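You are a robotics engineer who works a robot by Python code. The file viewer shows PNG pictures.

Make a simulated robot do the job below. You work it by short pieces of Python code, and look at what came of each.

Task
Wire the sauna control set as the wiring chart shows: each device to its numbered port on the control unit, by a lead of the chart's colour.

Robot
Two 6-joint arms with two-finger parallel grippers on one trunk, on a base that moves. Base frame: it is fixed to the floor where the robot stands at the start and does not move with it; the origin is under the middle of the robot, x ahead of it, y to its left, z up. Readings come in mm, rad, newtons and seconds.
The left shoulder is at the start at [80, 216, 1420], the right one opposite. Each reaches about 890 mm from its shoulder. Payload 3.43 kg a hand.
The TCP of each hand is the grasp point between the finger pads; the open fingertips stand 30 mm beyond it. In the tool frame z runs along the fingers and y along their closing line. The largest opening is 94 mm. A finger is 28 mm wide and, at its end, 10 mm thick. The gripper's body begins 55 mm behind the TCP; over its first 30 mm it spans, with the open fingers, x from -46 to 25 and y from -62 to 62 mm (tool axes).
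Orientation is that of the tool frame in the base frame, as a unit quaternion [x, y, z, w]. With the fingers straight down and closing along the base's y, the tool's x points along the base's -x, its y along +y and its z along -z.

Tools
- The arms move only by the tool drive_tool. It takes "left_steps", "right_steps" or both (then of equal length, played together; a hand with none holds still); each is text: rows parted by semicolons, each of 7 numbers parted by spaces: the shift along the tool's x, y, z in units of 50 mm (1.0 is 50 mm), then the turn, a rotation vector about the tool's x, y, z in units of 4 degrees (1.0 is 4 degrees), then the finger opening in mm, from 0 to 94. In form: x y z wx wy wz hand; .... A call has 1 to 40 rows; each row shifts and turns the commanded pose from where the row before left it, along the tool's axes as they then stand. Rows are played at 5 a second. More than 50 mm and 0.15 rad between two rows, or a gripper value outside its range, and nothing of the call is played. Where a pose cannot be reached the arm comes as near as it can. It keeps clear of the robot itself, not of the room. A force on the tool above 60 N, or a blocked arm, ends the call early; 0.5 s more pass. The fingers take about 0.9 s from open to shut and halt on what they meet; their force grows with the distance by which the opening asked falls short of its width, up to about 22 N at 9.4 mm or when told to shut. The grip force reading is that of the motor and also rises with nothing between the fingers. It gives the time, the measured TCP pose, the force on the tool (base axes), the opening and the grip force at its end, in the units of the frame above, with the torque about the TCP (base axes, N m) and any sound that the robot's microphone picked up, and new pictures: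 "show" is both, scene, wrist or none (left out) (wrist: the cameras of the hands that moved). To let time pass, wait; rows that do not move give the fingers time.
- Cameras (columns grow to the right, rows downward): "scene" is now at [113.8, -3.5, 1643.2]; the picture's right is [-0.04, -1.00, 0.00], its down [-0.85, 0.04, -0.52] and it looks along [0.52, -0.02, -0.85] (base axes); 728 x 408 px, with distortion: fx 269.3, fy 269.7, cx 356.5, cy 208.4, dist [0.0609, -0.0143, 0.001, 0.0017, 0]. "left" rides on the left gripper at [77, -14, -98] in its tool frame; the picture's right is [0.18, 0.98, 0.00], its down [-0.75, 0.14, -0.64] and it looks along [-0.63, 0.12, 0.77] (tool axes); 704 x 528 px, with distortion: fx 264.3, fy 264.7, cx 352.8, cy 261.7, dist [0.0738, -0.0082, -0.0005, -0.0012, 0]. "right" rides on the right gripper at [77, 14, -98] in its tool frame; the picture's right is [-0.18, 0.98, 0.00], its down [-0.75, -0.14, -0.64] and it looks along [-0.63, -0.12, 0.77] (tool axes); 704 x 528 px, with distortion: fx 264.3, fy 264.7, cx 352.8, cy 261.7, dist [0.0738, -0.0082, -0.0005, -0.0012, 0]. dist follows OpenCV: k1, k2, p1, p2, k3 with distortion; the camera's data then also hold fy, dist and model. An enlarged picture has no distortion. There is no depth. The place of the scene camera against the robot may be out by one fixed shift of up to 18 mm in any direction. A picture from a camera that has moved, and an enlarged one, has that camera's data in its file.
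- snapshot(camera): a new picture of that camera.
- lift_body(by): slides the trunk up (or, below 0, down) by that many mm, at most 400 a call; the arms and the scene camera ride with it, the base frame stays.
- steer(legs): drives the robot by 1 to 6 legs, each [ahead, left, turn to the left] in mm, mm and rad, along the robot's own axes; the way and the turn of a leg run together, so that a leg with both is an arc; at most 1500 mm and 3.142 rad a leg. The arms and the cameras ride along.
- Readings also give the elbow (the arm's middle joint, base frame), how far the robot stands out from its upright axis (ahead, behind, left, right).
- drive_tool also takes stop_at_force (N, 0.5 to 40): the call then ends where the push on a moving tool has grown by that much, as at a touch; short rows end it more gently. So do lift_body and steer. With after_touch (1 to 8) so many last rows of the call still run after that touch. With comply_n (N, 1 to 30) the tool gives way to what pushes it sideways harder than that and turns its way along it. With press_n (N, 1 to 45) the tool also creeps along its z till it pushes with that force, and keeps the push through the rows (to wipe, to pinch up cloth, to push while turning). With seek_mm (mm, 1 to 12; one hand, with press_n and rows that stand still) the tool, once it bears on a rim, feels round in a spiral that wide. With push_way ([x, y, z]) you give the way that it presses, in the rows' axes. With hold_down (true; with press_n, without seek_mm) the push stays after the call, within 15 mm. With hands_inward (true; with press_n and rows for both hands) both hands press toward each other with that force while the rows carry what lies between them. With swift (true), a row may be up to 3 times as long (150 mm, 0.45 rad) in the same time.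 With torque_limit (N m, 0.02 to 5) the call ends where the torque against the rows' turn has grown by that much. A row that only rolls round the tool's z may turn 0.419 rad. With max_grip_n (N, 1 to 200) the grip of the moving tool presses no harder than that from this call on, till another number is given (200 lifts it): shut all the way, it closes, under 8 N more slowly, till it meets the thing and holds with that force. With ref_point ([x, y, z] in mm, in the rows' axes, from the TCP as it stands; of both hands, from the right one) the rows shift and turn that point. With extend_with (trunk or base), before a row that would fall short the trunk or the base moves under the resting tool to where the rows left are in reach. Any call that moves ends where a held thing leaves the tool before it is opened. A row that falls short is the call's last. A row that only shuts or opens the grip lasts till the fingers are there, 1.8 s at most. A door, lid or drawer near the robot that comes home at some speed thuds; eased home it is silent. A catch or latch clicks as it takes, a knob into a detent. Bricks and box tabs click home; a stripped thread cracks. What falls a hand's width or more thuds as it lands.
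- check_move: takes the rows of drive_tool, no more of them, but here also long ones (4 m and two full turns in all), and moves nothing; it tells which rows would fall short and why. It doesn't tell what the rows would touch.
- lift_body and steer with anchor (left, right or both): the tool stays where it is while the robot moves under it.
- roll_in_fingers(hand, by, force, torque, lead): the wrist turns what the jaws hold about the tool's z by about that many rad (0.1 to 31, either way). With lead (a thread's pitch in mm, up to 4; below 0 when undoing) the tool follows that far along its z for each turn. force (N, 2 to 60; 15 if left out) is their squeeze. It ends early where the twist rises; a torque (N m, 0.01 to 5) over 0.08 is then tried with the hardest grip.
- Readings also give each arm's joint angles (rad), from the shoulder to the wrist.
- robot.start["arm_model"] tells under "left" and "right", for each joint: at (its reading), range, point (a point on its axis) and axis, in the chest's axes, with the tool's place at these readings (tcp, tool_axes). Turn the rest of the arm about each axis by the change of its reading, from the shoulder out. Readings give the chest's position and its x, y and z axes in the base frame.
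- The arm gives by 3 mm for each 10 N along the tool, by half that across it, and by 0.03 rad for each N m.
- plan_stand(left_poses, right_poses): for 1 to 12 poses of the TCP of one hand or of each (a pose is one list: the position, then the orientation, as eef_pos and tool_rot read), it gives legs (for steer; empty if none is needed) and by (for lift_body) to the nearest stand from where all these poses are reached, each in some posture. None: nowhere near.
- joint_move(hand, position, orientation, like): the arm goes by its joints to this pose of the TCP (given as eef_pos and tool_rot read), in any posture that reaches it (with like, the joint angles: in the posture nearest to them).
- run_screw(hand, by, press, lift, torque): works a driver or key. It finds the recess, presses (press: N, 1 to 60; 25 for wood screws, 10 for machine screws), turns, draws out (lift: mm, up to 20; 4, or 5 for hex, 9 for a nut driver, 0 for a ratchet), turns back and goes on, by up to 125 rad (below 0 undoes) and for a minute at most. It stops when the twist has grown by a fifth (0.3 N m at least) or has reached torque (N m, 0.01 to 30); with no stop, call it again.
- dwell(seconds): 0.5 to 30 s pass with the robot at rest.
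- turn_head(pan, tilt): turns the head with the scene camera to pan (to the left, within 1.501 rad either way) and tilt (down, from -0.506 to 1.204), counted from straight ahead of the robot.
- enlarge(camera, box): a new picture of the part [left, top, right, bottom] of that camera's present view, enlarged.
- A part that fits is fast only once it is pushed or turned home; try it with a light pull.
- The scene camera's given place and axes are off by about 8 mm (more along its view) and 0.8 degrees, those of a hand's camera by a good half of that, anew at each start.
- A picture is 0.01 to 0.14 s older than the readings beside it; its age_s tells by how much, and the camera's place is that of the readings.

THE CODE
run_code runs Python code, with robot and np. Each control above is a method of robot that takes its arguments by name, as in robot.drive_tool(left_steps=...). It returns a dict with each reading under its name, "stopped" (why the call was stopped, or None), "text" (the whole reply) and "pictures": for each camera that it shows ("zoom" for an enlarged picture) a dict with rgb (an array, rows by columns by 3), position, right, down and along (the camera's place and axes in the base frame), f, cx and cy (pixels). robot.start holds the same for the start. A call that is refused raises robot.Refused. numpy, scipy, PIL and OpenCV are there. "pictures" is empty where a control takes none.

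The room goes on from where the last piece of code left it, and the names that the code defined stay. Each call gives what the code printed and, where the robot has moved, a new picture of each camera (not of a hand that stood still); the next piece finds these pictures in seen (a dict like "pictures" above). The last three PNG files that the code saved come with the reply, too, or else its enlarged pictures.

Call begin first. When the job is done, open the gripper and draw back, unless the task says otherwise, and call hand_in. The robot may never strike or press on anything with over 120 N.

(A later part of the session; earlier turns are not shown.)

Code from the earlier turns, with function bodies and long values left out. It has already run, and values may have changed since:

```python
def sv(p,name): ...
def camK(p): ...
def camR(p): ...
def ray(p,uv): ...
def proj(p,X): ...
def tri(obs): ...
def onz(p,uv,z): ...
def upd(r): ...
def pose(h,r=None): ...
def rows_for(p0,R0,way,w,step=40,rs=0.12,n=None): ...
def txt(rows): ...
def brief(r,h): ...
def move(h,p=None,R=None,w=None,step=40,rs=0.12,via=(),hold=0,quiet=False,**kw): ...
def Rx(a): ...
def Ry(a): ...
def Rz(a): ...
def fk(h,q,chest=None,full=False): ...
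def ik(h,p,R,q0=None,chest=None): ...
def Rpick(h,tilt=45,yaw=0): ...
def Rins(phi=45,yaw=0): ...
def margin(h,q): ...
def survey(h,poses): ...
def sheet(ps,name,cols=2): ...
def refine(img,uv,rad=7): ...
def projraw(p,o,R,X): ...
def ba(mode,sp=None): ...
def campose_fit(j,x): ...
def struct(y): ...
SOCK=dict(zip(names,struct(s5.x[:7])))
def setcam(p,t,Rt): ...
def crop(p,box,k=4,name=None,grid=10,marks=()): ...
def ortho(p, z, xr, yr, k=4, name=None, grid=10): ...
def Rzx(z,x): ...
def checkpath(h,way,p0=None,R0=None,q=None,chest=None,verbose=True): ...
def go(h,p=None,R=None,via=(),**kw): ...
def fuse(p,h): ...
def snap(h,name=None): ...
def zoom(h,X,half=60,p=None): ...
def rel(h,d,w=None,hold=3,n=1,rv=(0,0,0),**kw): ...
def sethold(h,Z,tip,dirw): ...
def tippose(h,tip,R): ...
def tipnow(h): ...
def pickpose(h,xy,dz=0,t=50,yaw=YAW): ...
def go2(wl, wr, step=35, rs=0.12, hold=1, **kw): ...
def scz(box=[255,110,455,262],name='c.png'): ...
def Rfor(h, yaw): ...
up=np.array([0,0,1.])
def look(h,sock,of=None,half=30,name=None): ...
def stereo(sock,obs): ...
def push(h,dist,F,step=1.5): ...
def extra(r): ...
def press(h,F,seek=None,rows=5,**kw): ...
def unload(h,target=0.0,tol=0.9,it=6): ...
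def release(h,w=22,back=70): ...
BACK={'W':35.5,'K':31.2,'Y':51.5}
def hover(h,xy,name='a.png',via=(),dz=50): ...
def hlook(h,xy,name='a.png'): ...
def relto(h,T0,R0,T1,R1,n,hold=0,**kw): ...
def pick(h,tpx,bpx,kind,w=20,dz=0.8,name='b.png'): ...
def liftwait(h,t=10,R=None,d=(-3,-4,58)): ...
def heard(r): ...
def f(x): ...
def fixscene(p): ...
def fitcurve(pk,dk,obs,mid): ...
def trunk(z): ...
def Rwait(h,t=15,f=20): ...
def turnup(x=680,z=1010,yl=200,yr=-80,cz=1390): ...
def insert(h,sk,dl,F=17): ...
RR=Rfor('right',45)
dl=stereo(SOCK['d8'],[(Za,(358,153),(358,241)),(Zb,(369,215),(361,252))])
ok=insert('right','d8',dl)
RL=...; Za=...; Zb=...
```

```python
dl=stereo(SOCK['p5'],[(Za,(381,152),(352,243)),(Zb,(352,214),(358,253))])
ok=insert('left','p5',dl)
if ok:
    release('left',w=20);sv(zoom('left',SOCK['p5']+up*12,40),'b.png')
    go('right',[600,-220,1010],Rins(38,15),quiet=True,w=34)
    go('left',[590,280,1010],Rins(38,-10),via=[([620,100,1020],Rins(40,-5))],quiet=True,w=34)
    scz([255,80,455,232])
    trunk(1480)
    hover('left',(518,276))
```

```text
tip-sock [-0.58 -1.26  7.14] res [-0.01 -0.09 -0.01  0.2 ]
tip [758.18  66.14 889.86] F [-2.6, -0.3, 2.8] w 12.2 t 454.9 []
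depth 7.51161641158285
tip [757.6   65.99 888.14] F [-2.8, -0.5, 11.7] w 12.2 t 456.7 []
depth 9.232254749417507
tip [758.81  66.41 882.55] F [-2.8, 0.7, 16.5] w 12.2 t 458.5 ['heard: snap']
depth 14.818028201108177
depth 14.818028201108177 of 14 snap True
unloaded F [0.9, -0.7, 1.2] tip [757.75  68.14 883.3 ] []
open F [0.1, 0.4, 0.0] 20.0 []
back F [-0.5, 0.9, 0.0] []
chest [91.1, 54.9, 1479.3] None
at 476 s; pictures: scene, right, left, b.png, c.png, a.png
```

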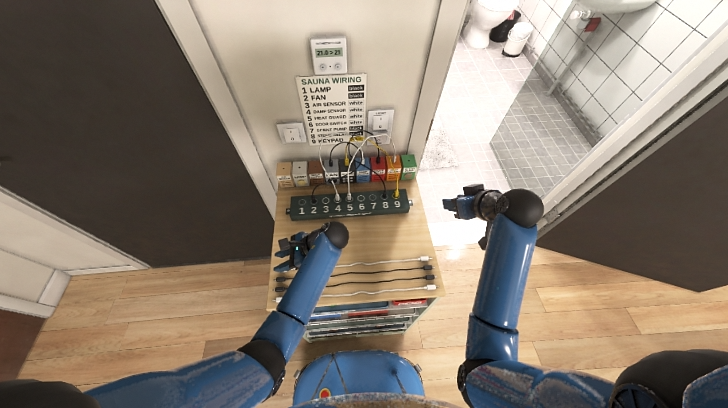

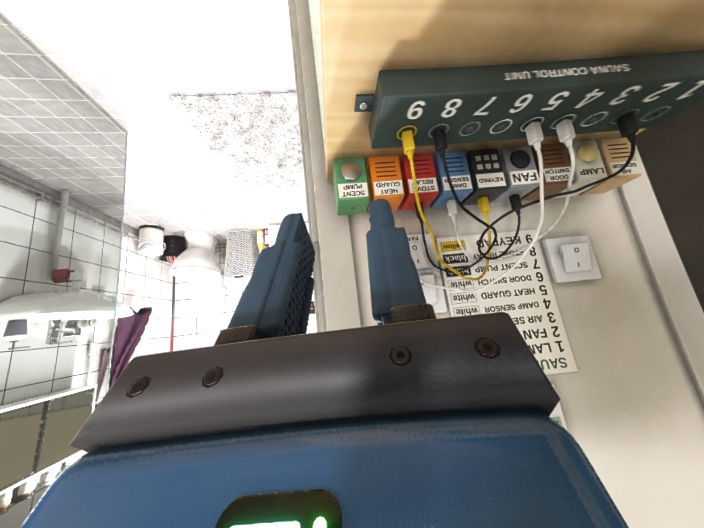

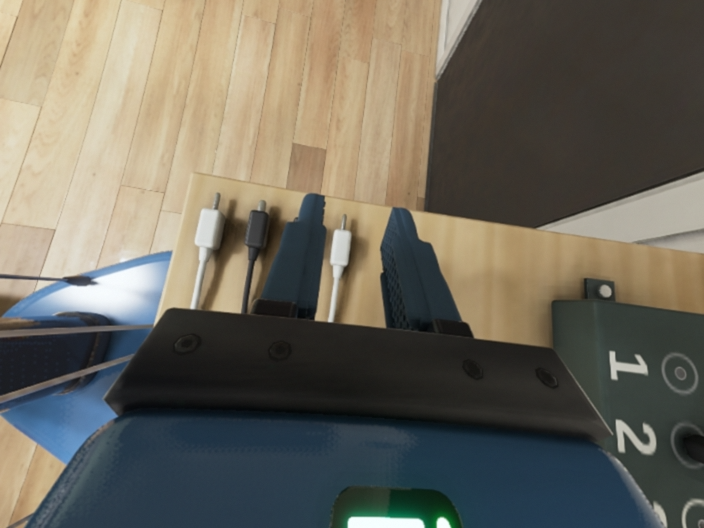

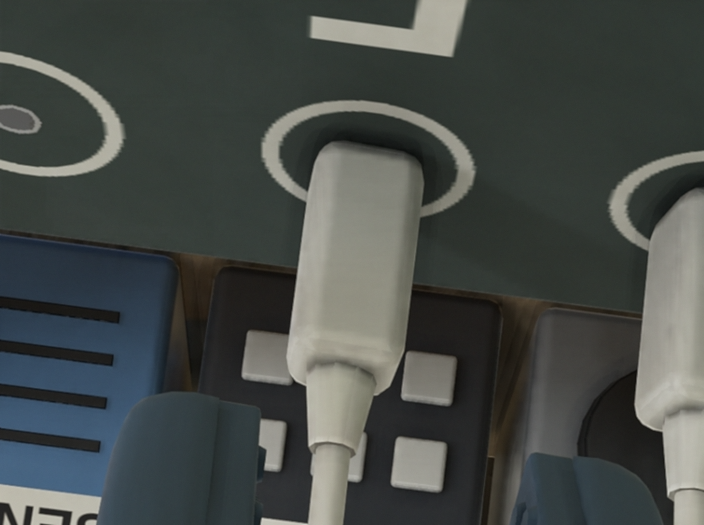

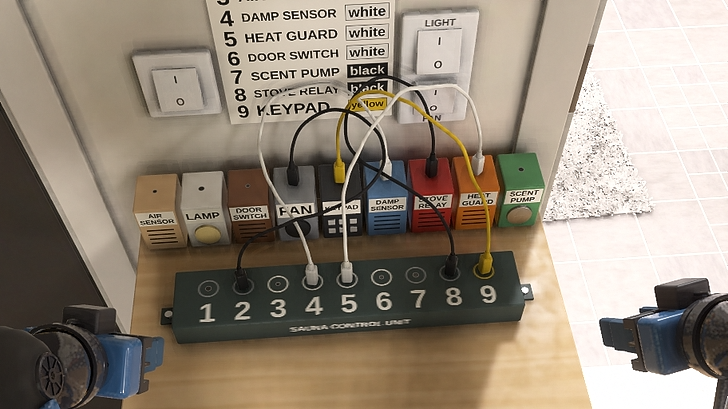

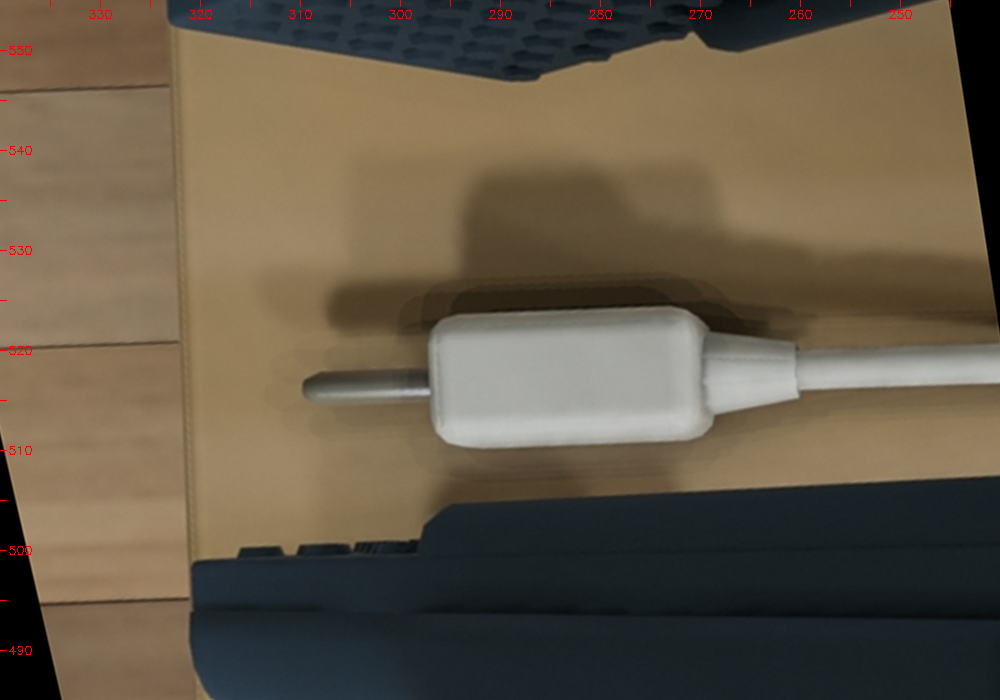

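```python
pick('left',(302,388),(799,370),'W',dz=0.5)
liftwait('left',R=Rwait('left',15,12),d=(-3,-3,58))
hover('right',(538,-162),via=[([570,-180,1000],Rins(35,0))])
```

```text
tip [516.2 309.8] yaw 2.0741920702601964
corner [517.43 274.6  861.3 ] want [517.46 275.02] 861.8 F [-0.3, 0.3, 0.4] []
w 12.1 gf 22.3 F [0.2, 0.0, -0.3]
{'tip': array([13.24,  0.2 , 53.33]), 'd': array([0.64, 0.  , 0.77]), 'kind': 'W'}
at 488 s; pictures: scene, right, left, b.png, a.png
```

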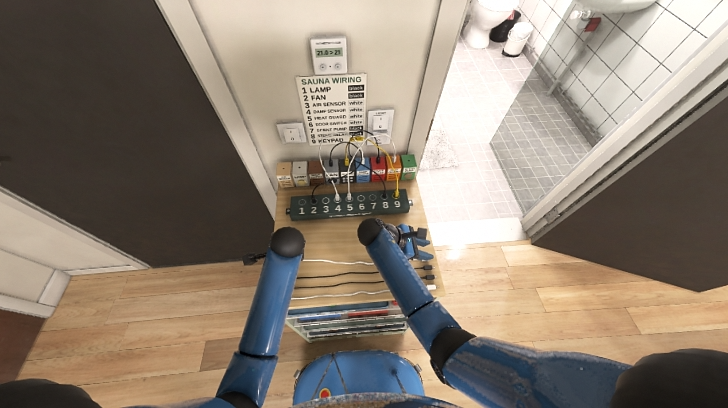

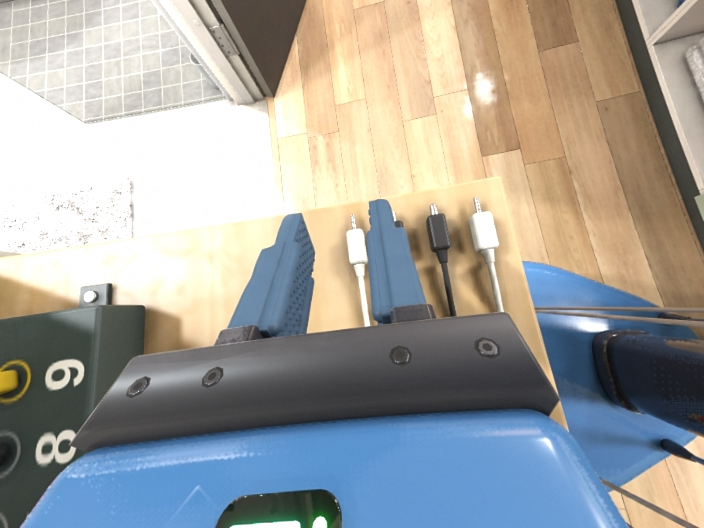

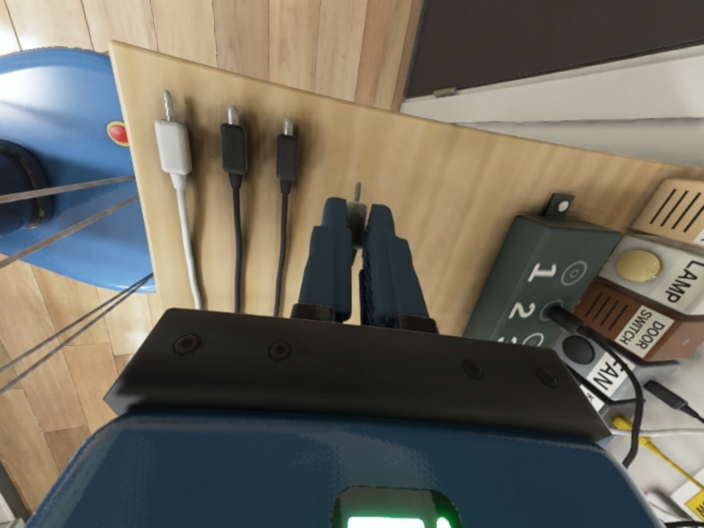

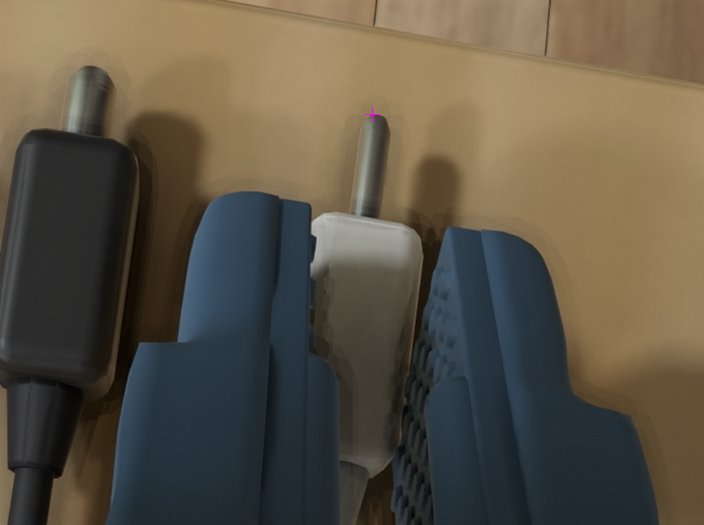

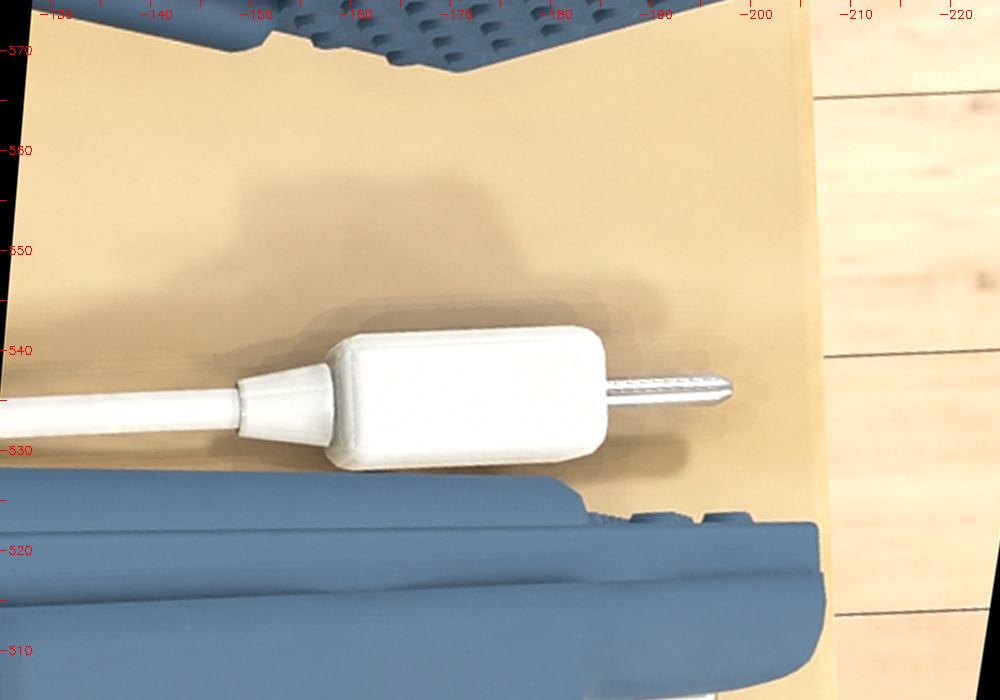

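```python
pick('right',(733,388),(239,409),'W',dz=0.3)
turnup(x=620,z=965,yl=220,yr=-70)
RL=Rfor('left',-35);RR=Rfor('right',25)
go2([tippose('left',[730,260,1045],RL),tippose('left',[850,230,1040],RL),tippose('left',[879,196,1020],RL)],[tippose('right',[665,-10,1045],RR),tippose('right',[700,10,1045],RR),tippose('right',[700,5,1040],RR)],step=25,hold=0)
go2([tippose('left',SOCK['d3']+up*8,RL)],[tippose('right',[700,0,990],RR)],step=12,hold=2,stop_at_force=5)
Za,_=look('left',SOCK['d3'],name='a.png');Zb,_=look('right',SOCK['d3'],'left',name='c.png')
```

```text
tip [ 536.2 -198.3] yaw 2.4341849716821353
corner [ 533.26 -162.7   861.6 ] want [ 534.72 -163.53] 861.5999999999999 F [-0.3, 0.0, 0.1] []
w 12.1 gf 22.0 F [0.4, 1.5, 0.9]
{'tip': array([14.31,  0.2 , 53.24]), 'd': array([0.64, 0.  , 0.77]), 'kind': 'W'}
left pos [ 596.6  218.9 1104. ] F [ 0.2 -0.4  0. ] w 12.1 gf 21.8 q [-0.19 -0.07  0.    2.22 -0.14 -1.47  0.2 ] t 498.5 stop None
right pos [ 595.7  -71.6 1104.1] F [ 0.2 -0.8  0.2] w 12.1 gf 22.2 q [-0.27 -0.04  0.    2.2  -0.15 -1.48  0.2 ] t 498.5 stop None
chest [91.5, 56.6, 1391.7] None
left pos [ 860.4  207.8 1069.1] F [ 0.2  0.2 -0.1] w 12.0 gf 22.2 q [ 0.02  0.74  0.    1.2   0.39 -1.36 -0.6 ] t 503.3 stop None
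right pos [ 678.3   -3.6 1089.1] F [-1.  -0.2 -0.3] w 12.1 gf 22.5 q [-0.25  0.3   0.    2.03  0.12 -1.63 -0.14] t 503.3 stop None
left pos [859.5 203.5 992.4] F [ 0.3 -0.7  0.3] w 12.0 gf 22.2 q [ 0.01  0.7   0.    1.03  0.42 -1.16 -0.68] t 507.1 stop None
right pos [ 681.   -11.  1041.7] F [-0.3  0.  -0.5] w 12.1 gf 22.3 q [-0.23  0.23  0.    1.95  0.13 -1.5  -0.16] t 507.1 stop None
left tip [879.14 189.45 942.91] sock [880.64 187.56 935.42] px [368.83 241.32] [364.67 153.4 ]
right tip [879.54 189.99 943.05] sock [880.64 187.56 935.42] px [362.17 261.34] [338.31 221.16]
at 507 s; pictures: scene, right, left, b.png, a.png, c.png
```

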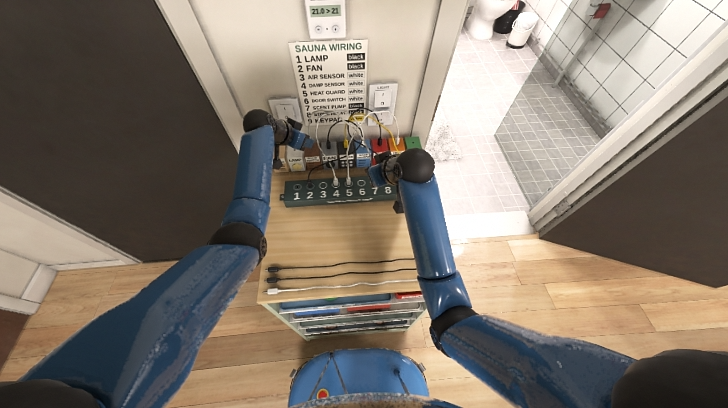

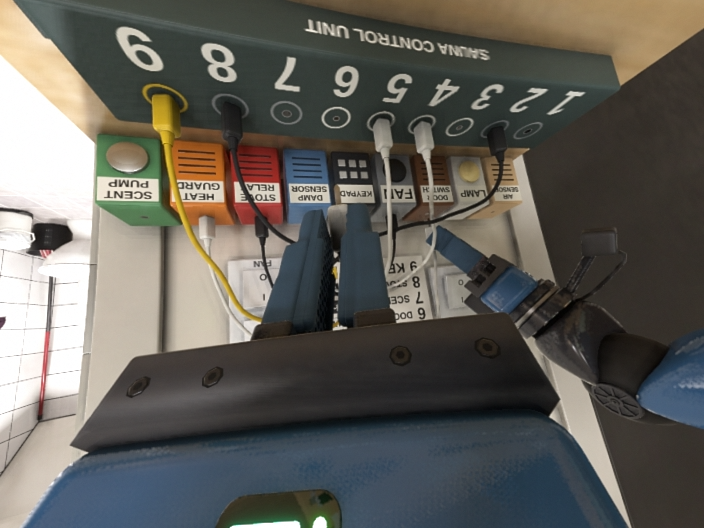

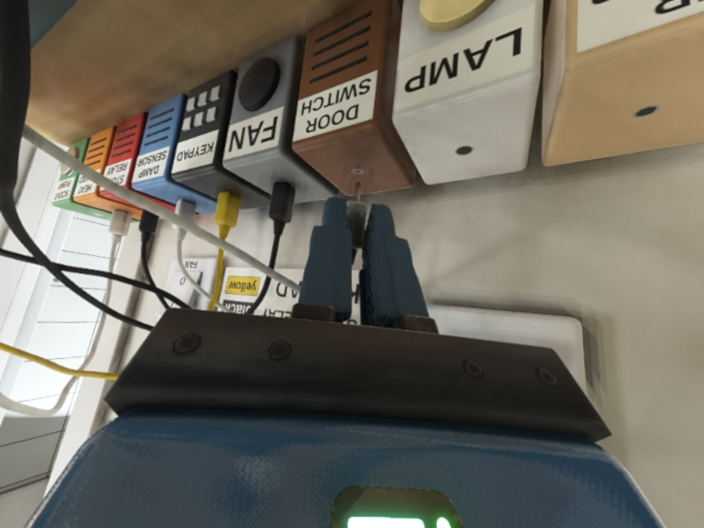

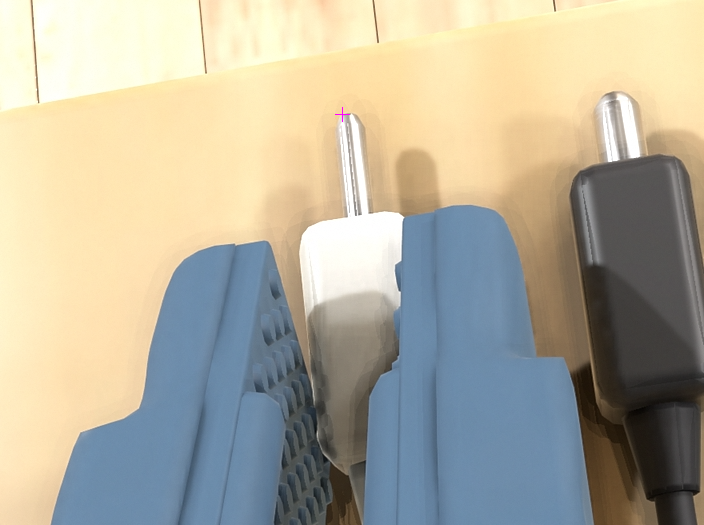

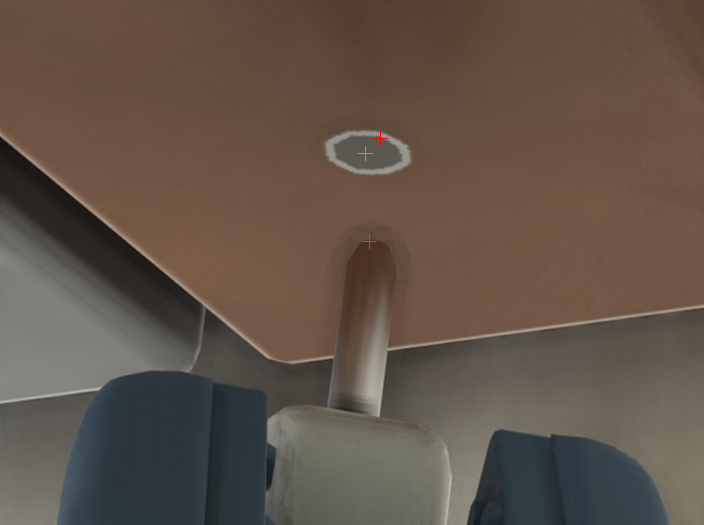

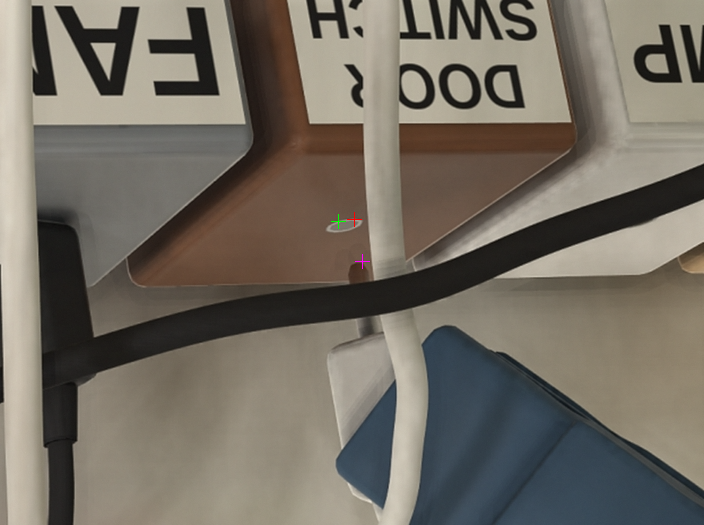

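```python
dl=stereo(SOCK['d3'],[(Za,(368,152),(372,240)),(Zb,(344,226),(358,263))])
ok=insert('left','d3',dl)
if ok:
    release('left',back=110)
    sv(zoom('left',SOCK['d3']+up*12,40),'c.png')
    go('left',[660,215,1020],Rins(35,-58),via=[([710,280,1070],Rins(38,-45))],w=80,quiet=True)
    RR=Rfor('right',6)
    p,R=tippose('right',SOCK['p6']+up*8,RR)
    go('right',p,R,via=[(p+[-25,-3,50],R),(p+[0,0,25],R)],step=20,hold=2)
    Za,_=look('right',SOCK['p6'],name='a.png');Zb,_=look('left',SOCK['p6'],'right',name='b.png')
else:
    Za,_=look('left',SOCK['d3'],name='a.png');Zb,_=look('right',SOCK['d3'],'left',name='c.png')
```

```text
tip-sock [-0.27  1.2   6.77] res [ 0.   -0.09 -0.03  0.23]
tip [880.09 187.71 931.26] F [-1.3, -1.7, 5.7] w 12.0 t 509.9 []
depth 5.014100455236417
tip [881.   188.25 926.62] F [-2.9, -0.5, 11.3] w 12.0 t 511.8 []
depth 9.659522486913374
tip [880.69 189.06 922.37] F [-2.6, -0.4, 16.3] w 12.0 t 513.5 ['heard: snap']
depth 13.907422058075554
depth 13.907422058075554 of 14 snap True
unloaded F [1.5, -1.4, 2.3] tip [880.65 189.03 922.35] []
open F [-0.2, -0.5, -0.5] 21.9 []
back F [0.1, 0.8, 0.0] []
right pos [736.   21.5 952.1] F [ 0.8  0.3 -0.1] w 12.1 gf 22.4 q [-0.36  0.32  0.    1.53 -0.17 -1.18  0.27] t 525.9 stop None
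   err [-0.45 -0.52 -2.3 ] [0.02 0.45 0.24]
right tip [758.65  24.7  901.82] sock [759.56  24.65 896.42] px [349.03 225.99] [340.84 159.48]
left tip [758.71  24.25 901.95] sock [759.56  24.65 896.42] px [353.6  248.63] [364.  217.1]
at 526 s; pictures: scene, right, left, c.png, a.png, b.png
```

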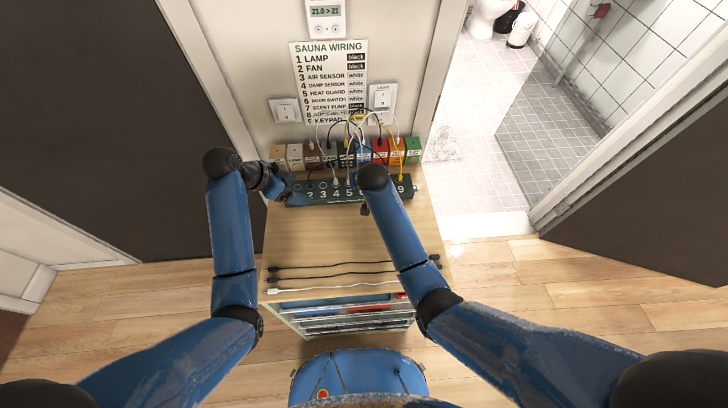

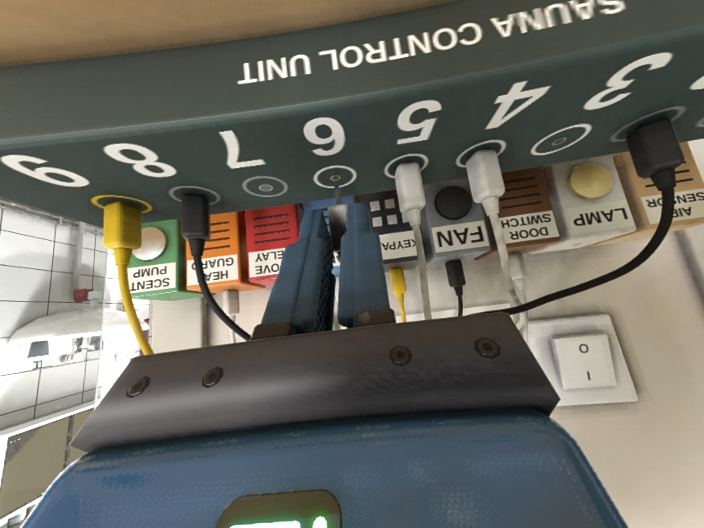

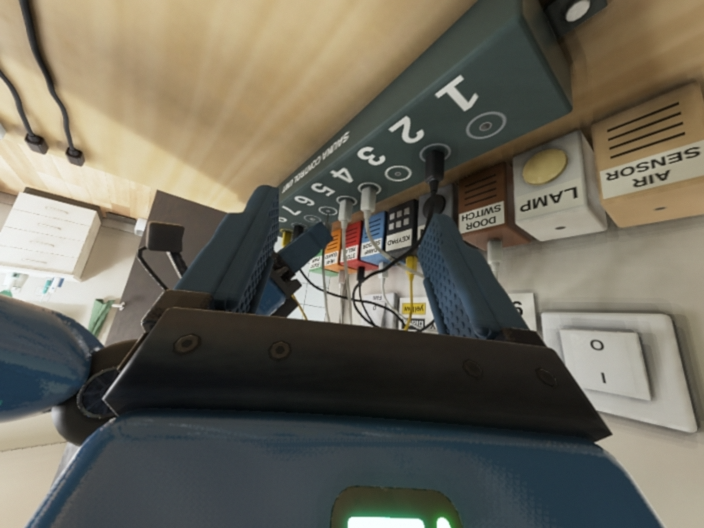

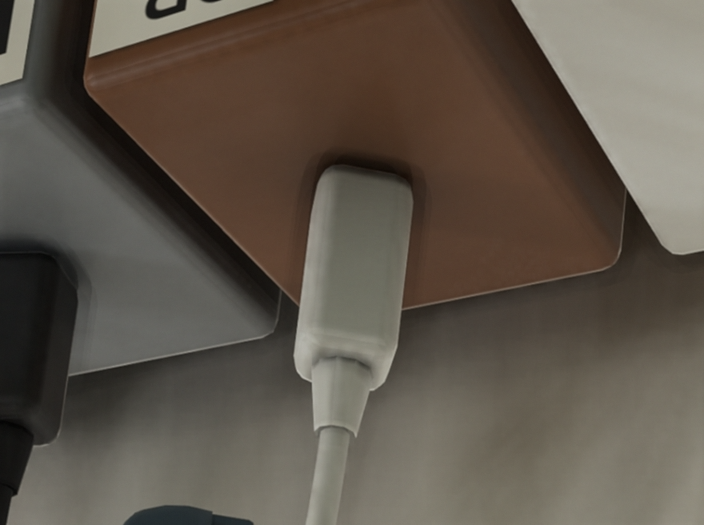

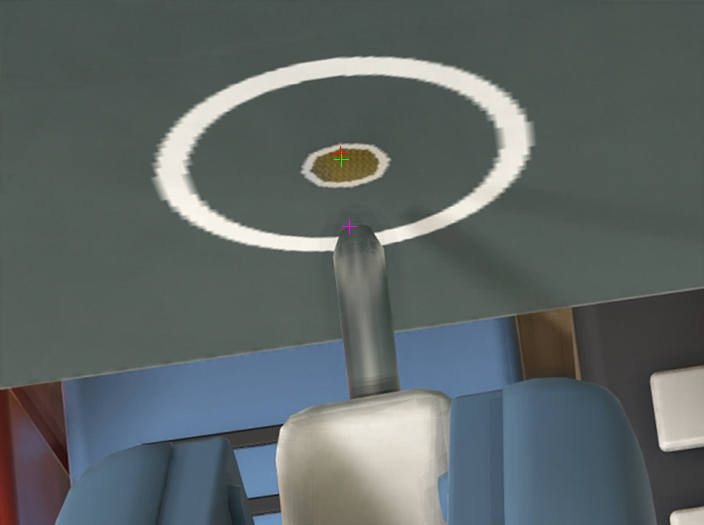

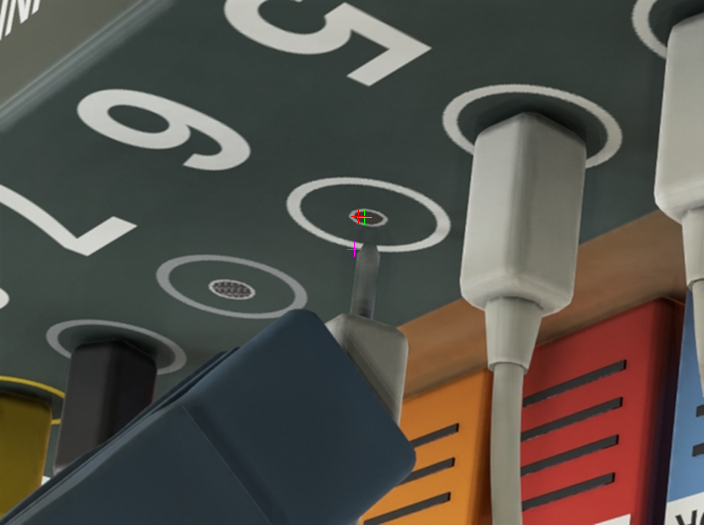

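```python
dl=stereo(SOCK['p6'],[(Za,(346,165),(356,225)),(Zb,(368,218),(368,242))])
ok=insert('right','p6',dl)
if ok:
    release('right',w=20);sv(zoom('right',SOCK['p6']+up*12,40),'b.png')
    go('right',[570,-220,1010],Rins(38,15),via=[([620,-60,1020],Rins(40,8))],quiet=True,w=34)
    go('left',[570,290,1000],Rins(38,-10),quiet=True,w=34)
    scz([255,80,455,232])
    trunk(1495)
    hover('left',(488,278))
```

```text
tip-sock [0.53 0.18 4.14] res [ 0.04 -0.63  0.2   1.45]
tip [758.21  23.99 892.95] F [-0.3, 0.6, 4.5] w 12.1 t 528.6 []
depth 4.849390913085813
tip [758.34  24.18 888.14] F [-3.3, -0.7, 11.5] w 12.1 t 530.5 []
depth 9.65980477413018
tip [758.57  24.22 883.8 ] F [-3.8, -0.5, 18.3] w 12.1 t 532.5 ['heard: snap']
depth 14.005552738237043
depth 14.005552738237043 of 14 snap True
unloaded F [-0.4, 1.8, 1.3] tip [758.71  24.52 883.31] []
open F [-0.5, -0.3, 1.1] 20.1 []
back F [-1.0, 0.0, -0.1] []
chest [91.2, 56.4, 1494.7] None
at 549 s; pictures: scene, right, left, b.png, c.png, a.png
```

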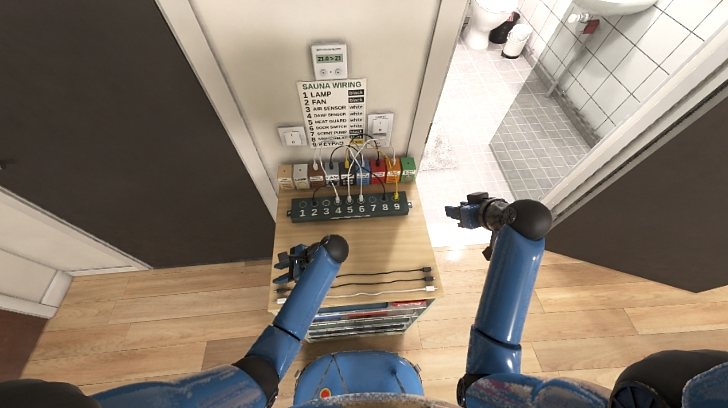

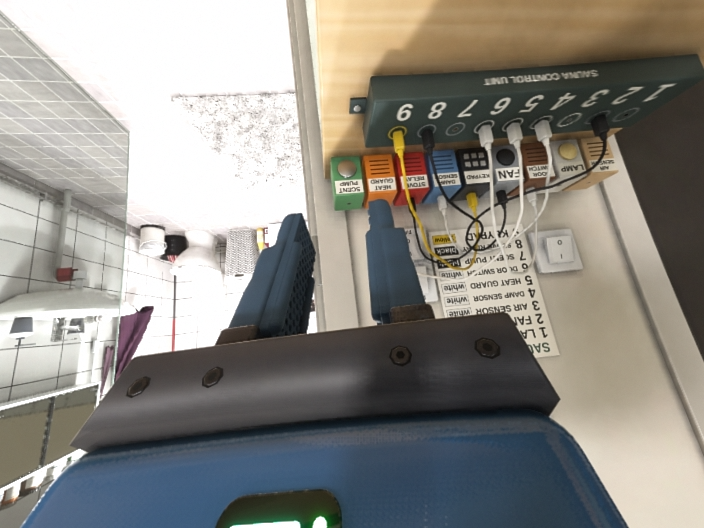

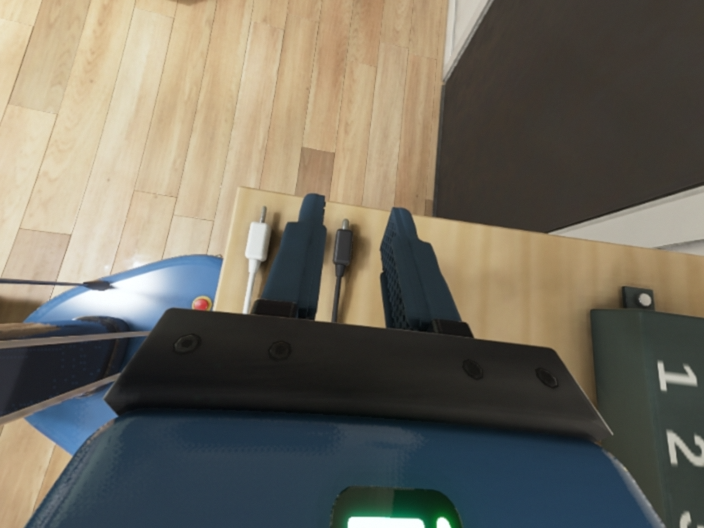

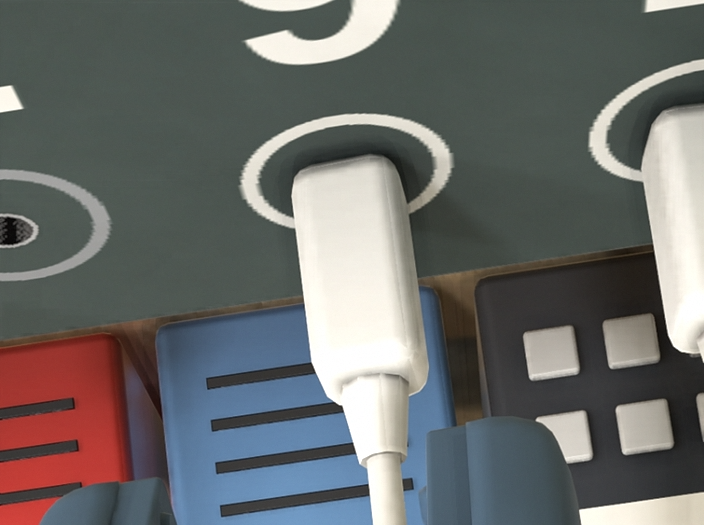

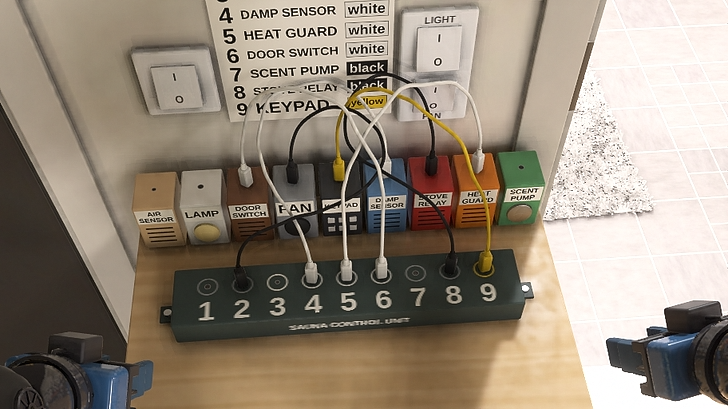

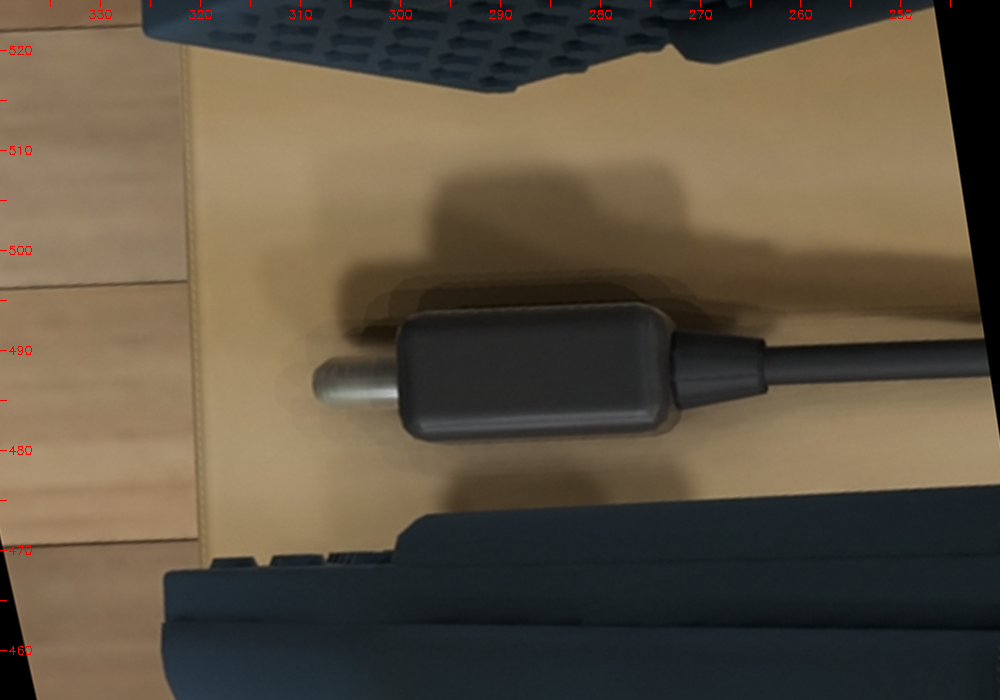

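```python
pick('left',(312,383),(767,365),'K',dz=0.5)
liftwait('left',R=Rwait('left',15,12),d=(-3,-3,58))
hover('right',(508,-167),via=[([540,-180,1000],Rins(35,0))])
```

```text
tip [486.7 308.8] yaw 2.2654648763809164
corner [489.32 277.98 861.24] want [487.9  278.42] 861.8 F [0.5, 0.5, -0.3] []
w 12.1 gf 22.0 F [-0.8, 0.5, -0.1]
{'tip': array([10.52,  0.2 , 49.8 ]), 'd': array([0.64, 0.  , 0.77]), 'kind': 'K'}
at 561 s; pictures: scene, right, left, b.png, a.png
```

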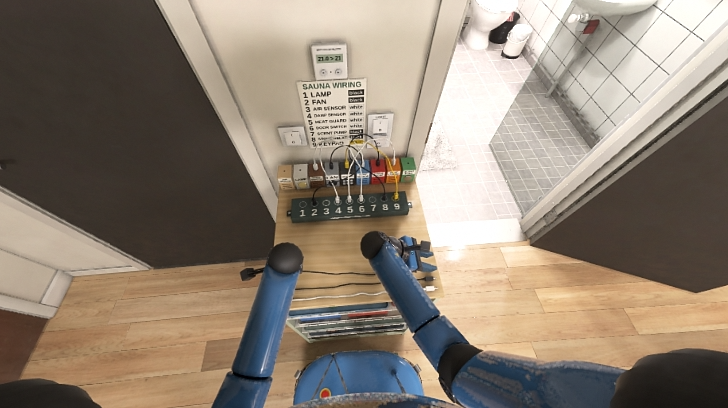

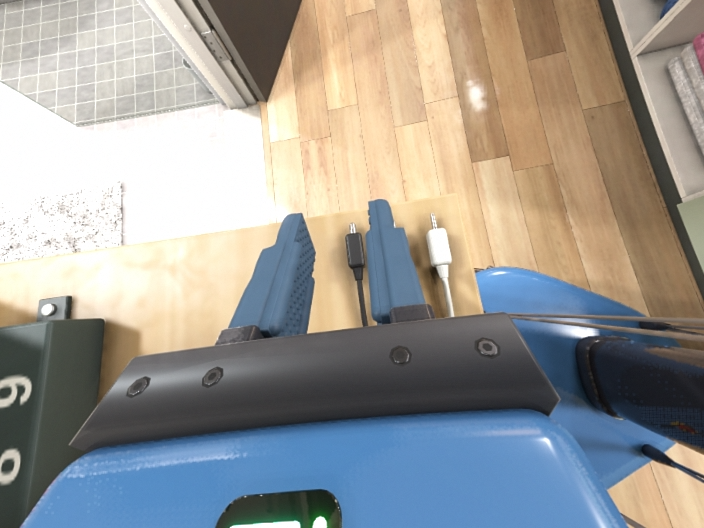

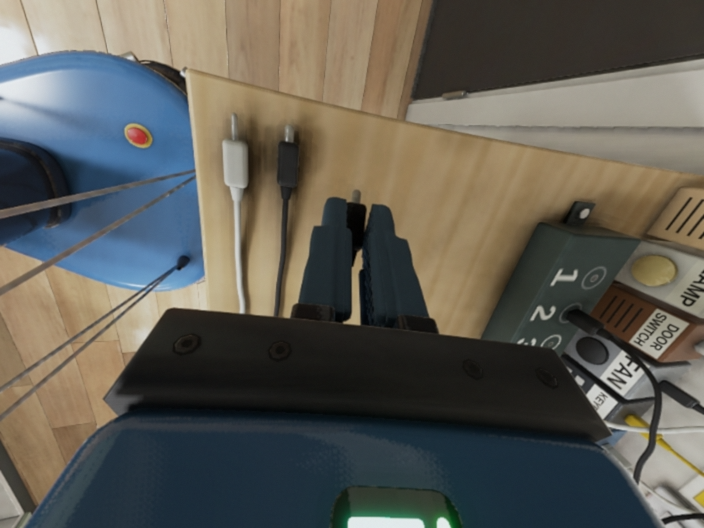

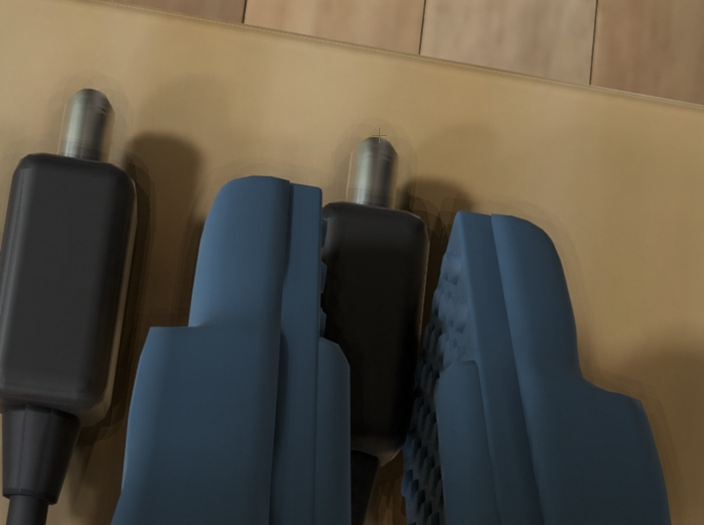

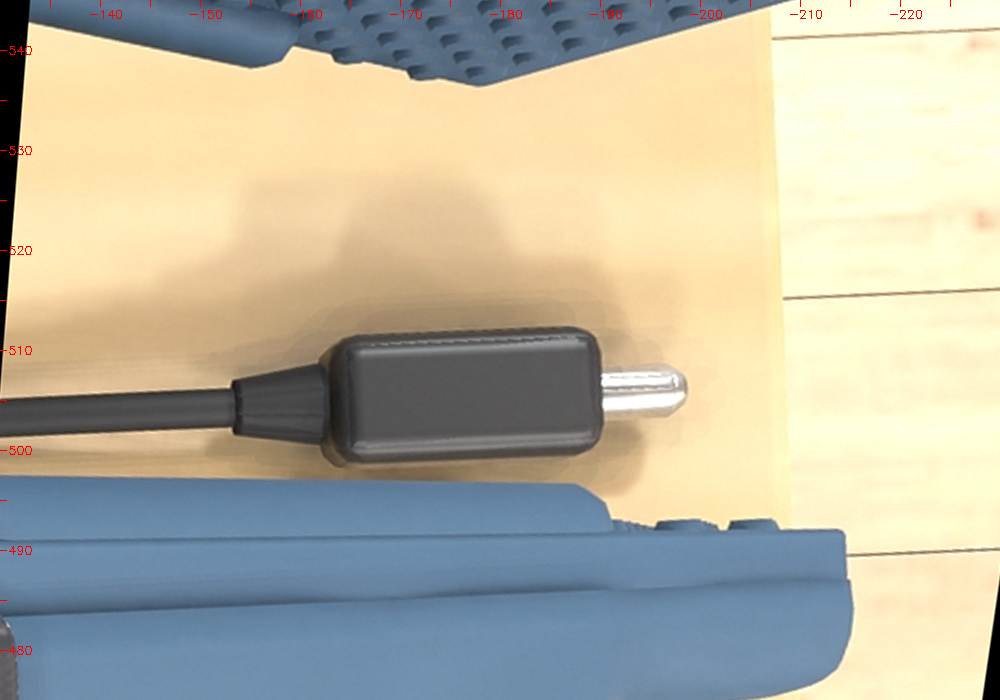

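```python
pick('right',(688,389),(232,408),'K',dz=0.3)
turnup(x=610,z=960,yl=200,yr=-90)
RL=Rfor('left',-25);RR=Rfor('right',30)
go2([tippose('left',[660,60,1045],RL),tippose('left',[700,15,1045],RL),tippose('left',[700,15,1040],RL)],[tippose('right',[730,-200,1045],RR),tippose('right',[850,-190,1040],RR),tippose('right',[892,-165,1020],RR)],step=25,hold=0)
go2([tippose('left',[695,20,990],RL)],[tippose('right',SOCK['d9']+up*8,RR)],step=12,hold=2,stop_at_force=5)
Za,_=look('right',SOCK['d9'],name='a.png');Zb,_=look('left',SOCK['d9'],'right',name='c.png')
```

```text
tip [ 506.1 -198.8] yaw 2.3859440303888544
corner [ 505.9  -168.35  860.39] want [ 504.83 -168.43] 861.5999999999999 F [0.0, -0.9, 1.5] []
w 12.2 gf 21.9 F [-1.1, 0.3, 1.3]
{'tip': array([11.56,  0.2 , 48.78]), 'd': array([0.64, 0.  , 0.77]), 'kind': 'K'}
left pos [ 589.3  199.6 1108.7] F [ 0.2 -0.9 -0.6] w 12.1 gf 21.9 q [-0.26 -0.08  0.    2.21 -0.19 -1.45  0.26] t 571.4 stop None
right pos [ 589.   -91.  1107.6] F [-0.1 -0.2 -1.1] w 12.2 gf 22.2 q [-0.21 -0.1   0.    2.22 -0.11 -1.44  0.15] t 571.4 stop None
chest [91.7, 55.2, 1389.2] None
left pos [ 677.5   24.8 1084. ] F [ 0.   0.3 -0.7] w 12.1 gf 22.2 q [-0.46  0.37  0.    1.9  -0.01 -1.58  0.02] t 577.6 stop None
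right pos [ 873.9 -176.1 1064. ] F [-0.5  0.1 -0.5] w 12.2 gf 22.0 q [ 0.14  0.78  0.    1.11  0.41 -1.33 -0.64] t 577.6 stop None
left pos [ 673.3   29.2 1034.8] F [ 0.8  0.6 -0.6] w 12.1 gf 21.9 q [-0.45  0.29  0.    1.85 -0.01 -1.44  0.01] t 581.2 stop None
right pos [ 875.8 -171.4  988.5] F [-0.1 -0.3 -1. ] w 12.2 gf 22.0 q [ 0.13  0.76  0.    0.91  0.45 -1.12 -0.74] t 581.2 stop None
right tip [ 894.99 -160.19  943.16] sock [ 894.6  -160.16  935.42] px [355.22 249.5 ] [344.6 139.7]
left tip [ 895.01 -159.87  943.66] sock [ 894.6  -160.16  935.42] px [359.06 261.7 ] [363.68 215.99]
at 581 s; pictures: scene, right, left, b.png, a.png, c.png
```

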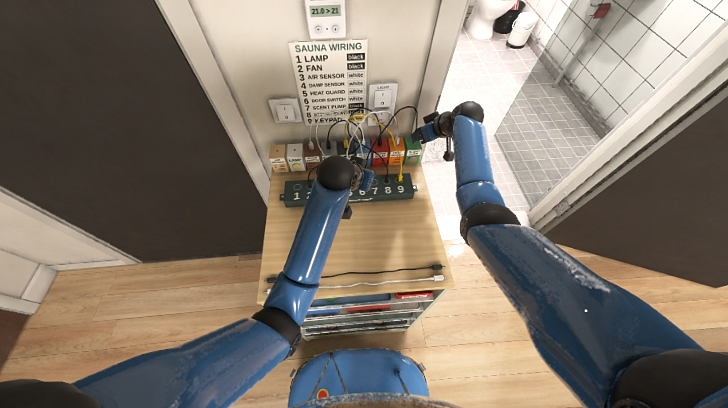

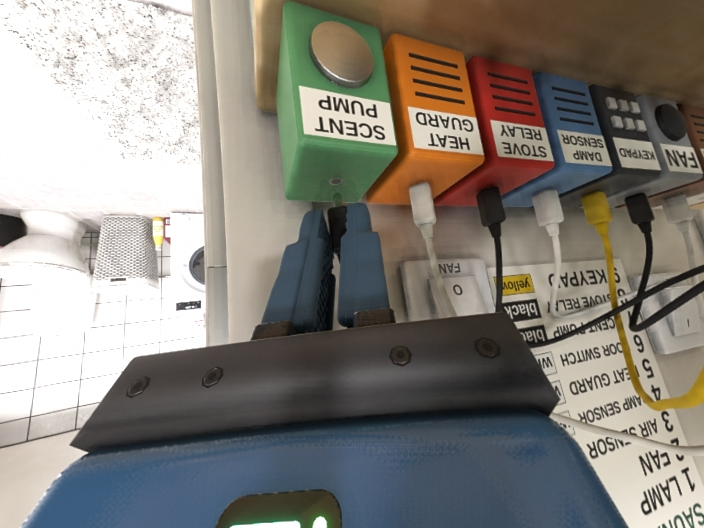

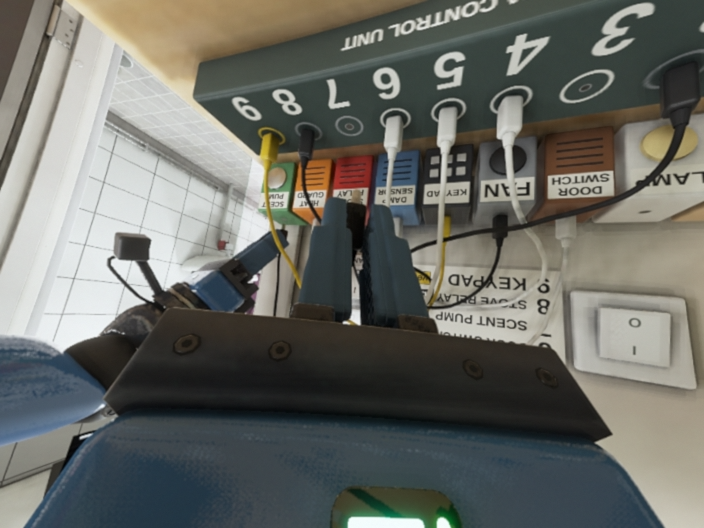

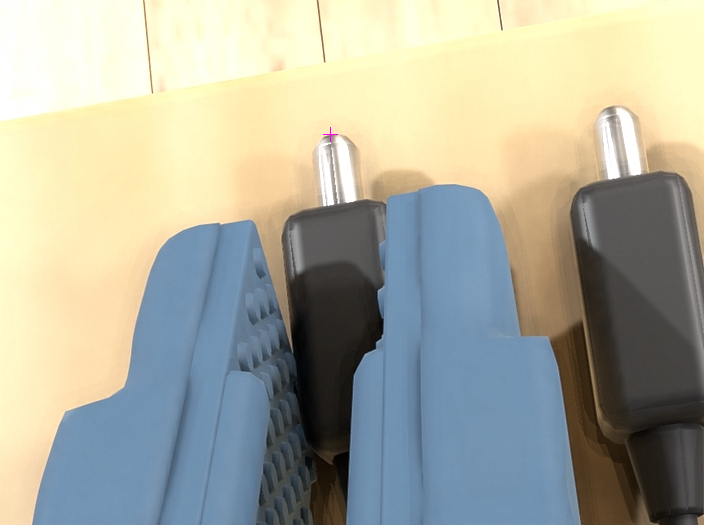

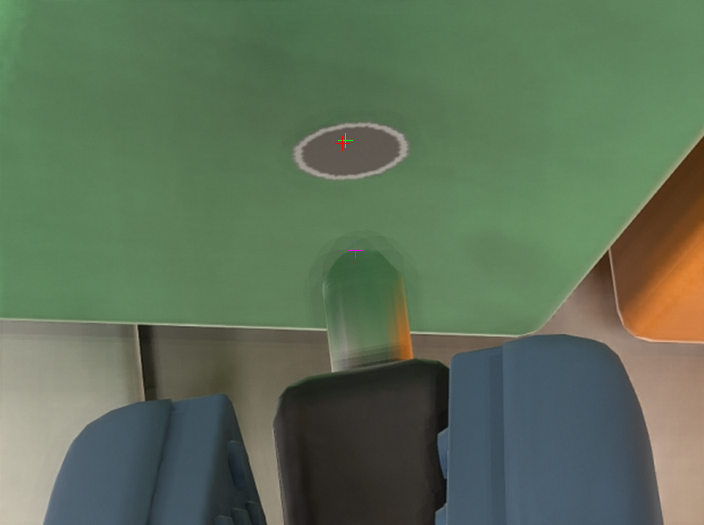

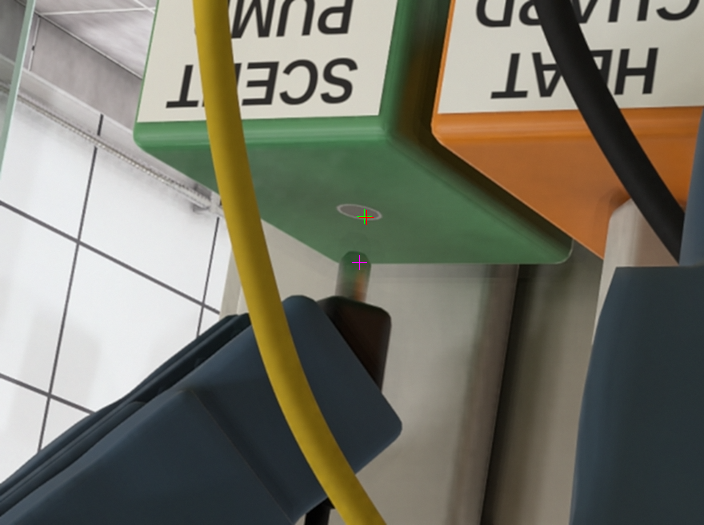

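```python
dl=stereo(SOCK['d9'],[(Za,(351,151),(362,252)),(Zb,(360,212),(356,252))])
ok=insert('right','d9',dl)
if ok:
    release('right',back=100)
    sv(zoom('right',SOCK['d9']+up*12,40),'c.png')
    go('right',[660,-205,1020],Rins(35,57),via=[([730,-240,1060],Rins(38,40))],w=80,quiet=True)
    RL=Rfor('left',1)
    p,R=tippose('left',SOCK['p7']+up*8,RL)
    go('left',p,R,via=[(p+[-28,0,55],R),(p+[0,0,25],R)],step=20,hold=2)
    Za,_=look('left',SOCK['p7'],name='a.png');Zb,_=look('right',SOCK['p7'],'left',name='b.png')
else:
    Za,_=look('right',SOCK['d9'],name='a.png');Zb,_=look('left',SOCK['d9'],'right',name='c.png')
```

```text
tip-sock [0.51 0.12 7.05] res [ 0.02  0.21 -0.09 -0.56]
tip [ 894.62 -161.09  933.49] F [-1.3, 0.2, 4.1] w 12.2 t 583.9 []
depth 3.1179034734781226
tip [ 893.17 -160.76  930.92] F [-3.1, 0.9, 11.7] w 12.2 t 585.7 []
depth 5.684479841707912
tip [ 894.33 -160.11  927.03] F [-2.9, 0.9, 18.2] w 12.2 t 587.5 ['heard: snap']
depth 9.573434673246538
depth 9.573434673246538 of 9.5 snap True
unloaded F [-0.9, -0.5, 1.2] tip [ 894.91 -161.3   925.74] []
open F [-0.8, 0.2, -1.2] 22.1 []
back F [-0.2, -0.7, 0.6] []
left pos [737.7 -18.6 948.3] F [-0.1  0.1  0.5] w 12.1 gf 21.9 q [-0.59  0.49  0.    1.25 -0.41 -1.17  0.65] t 601.1 stop None
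   err [ 0.4  -0.66 -1.03] [ 0.02  0.01 -0.38]
left tip [761.14 -18.23 903.17] sock [761.24 -17.32 896.42] px [353.41 241.67] [377.18 150.85]
right tip [761.64 -18.13 903.38] sock [761.24 -17.32 896.42] px [354.25 256.59] [353.35 215.87]
at 601 s; pictures: scene, right, left, c.png, a.png, b.png
```

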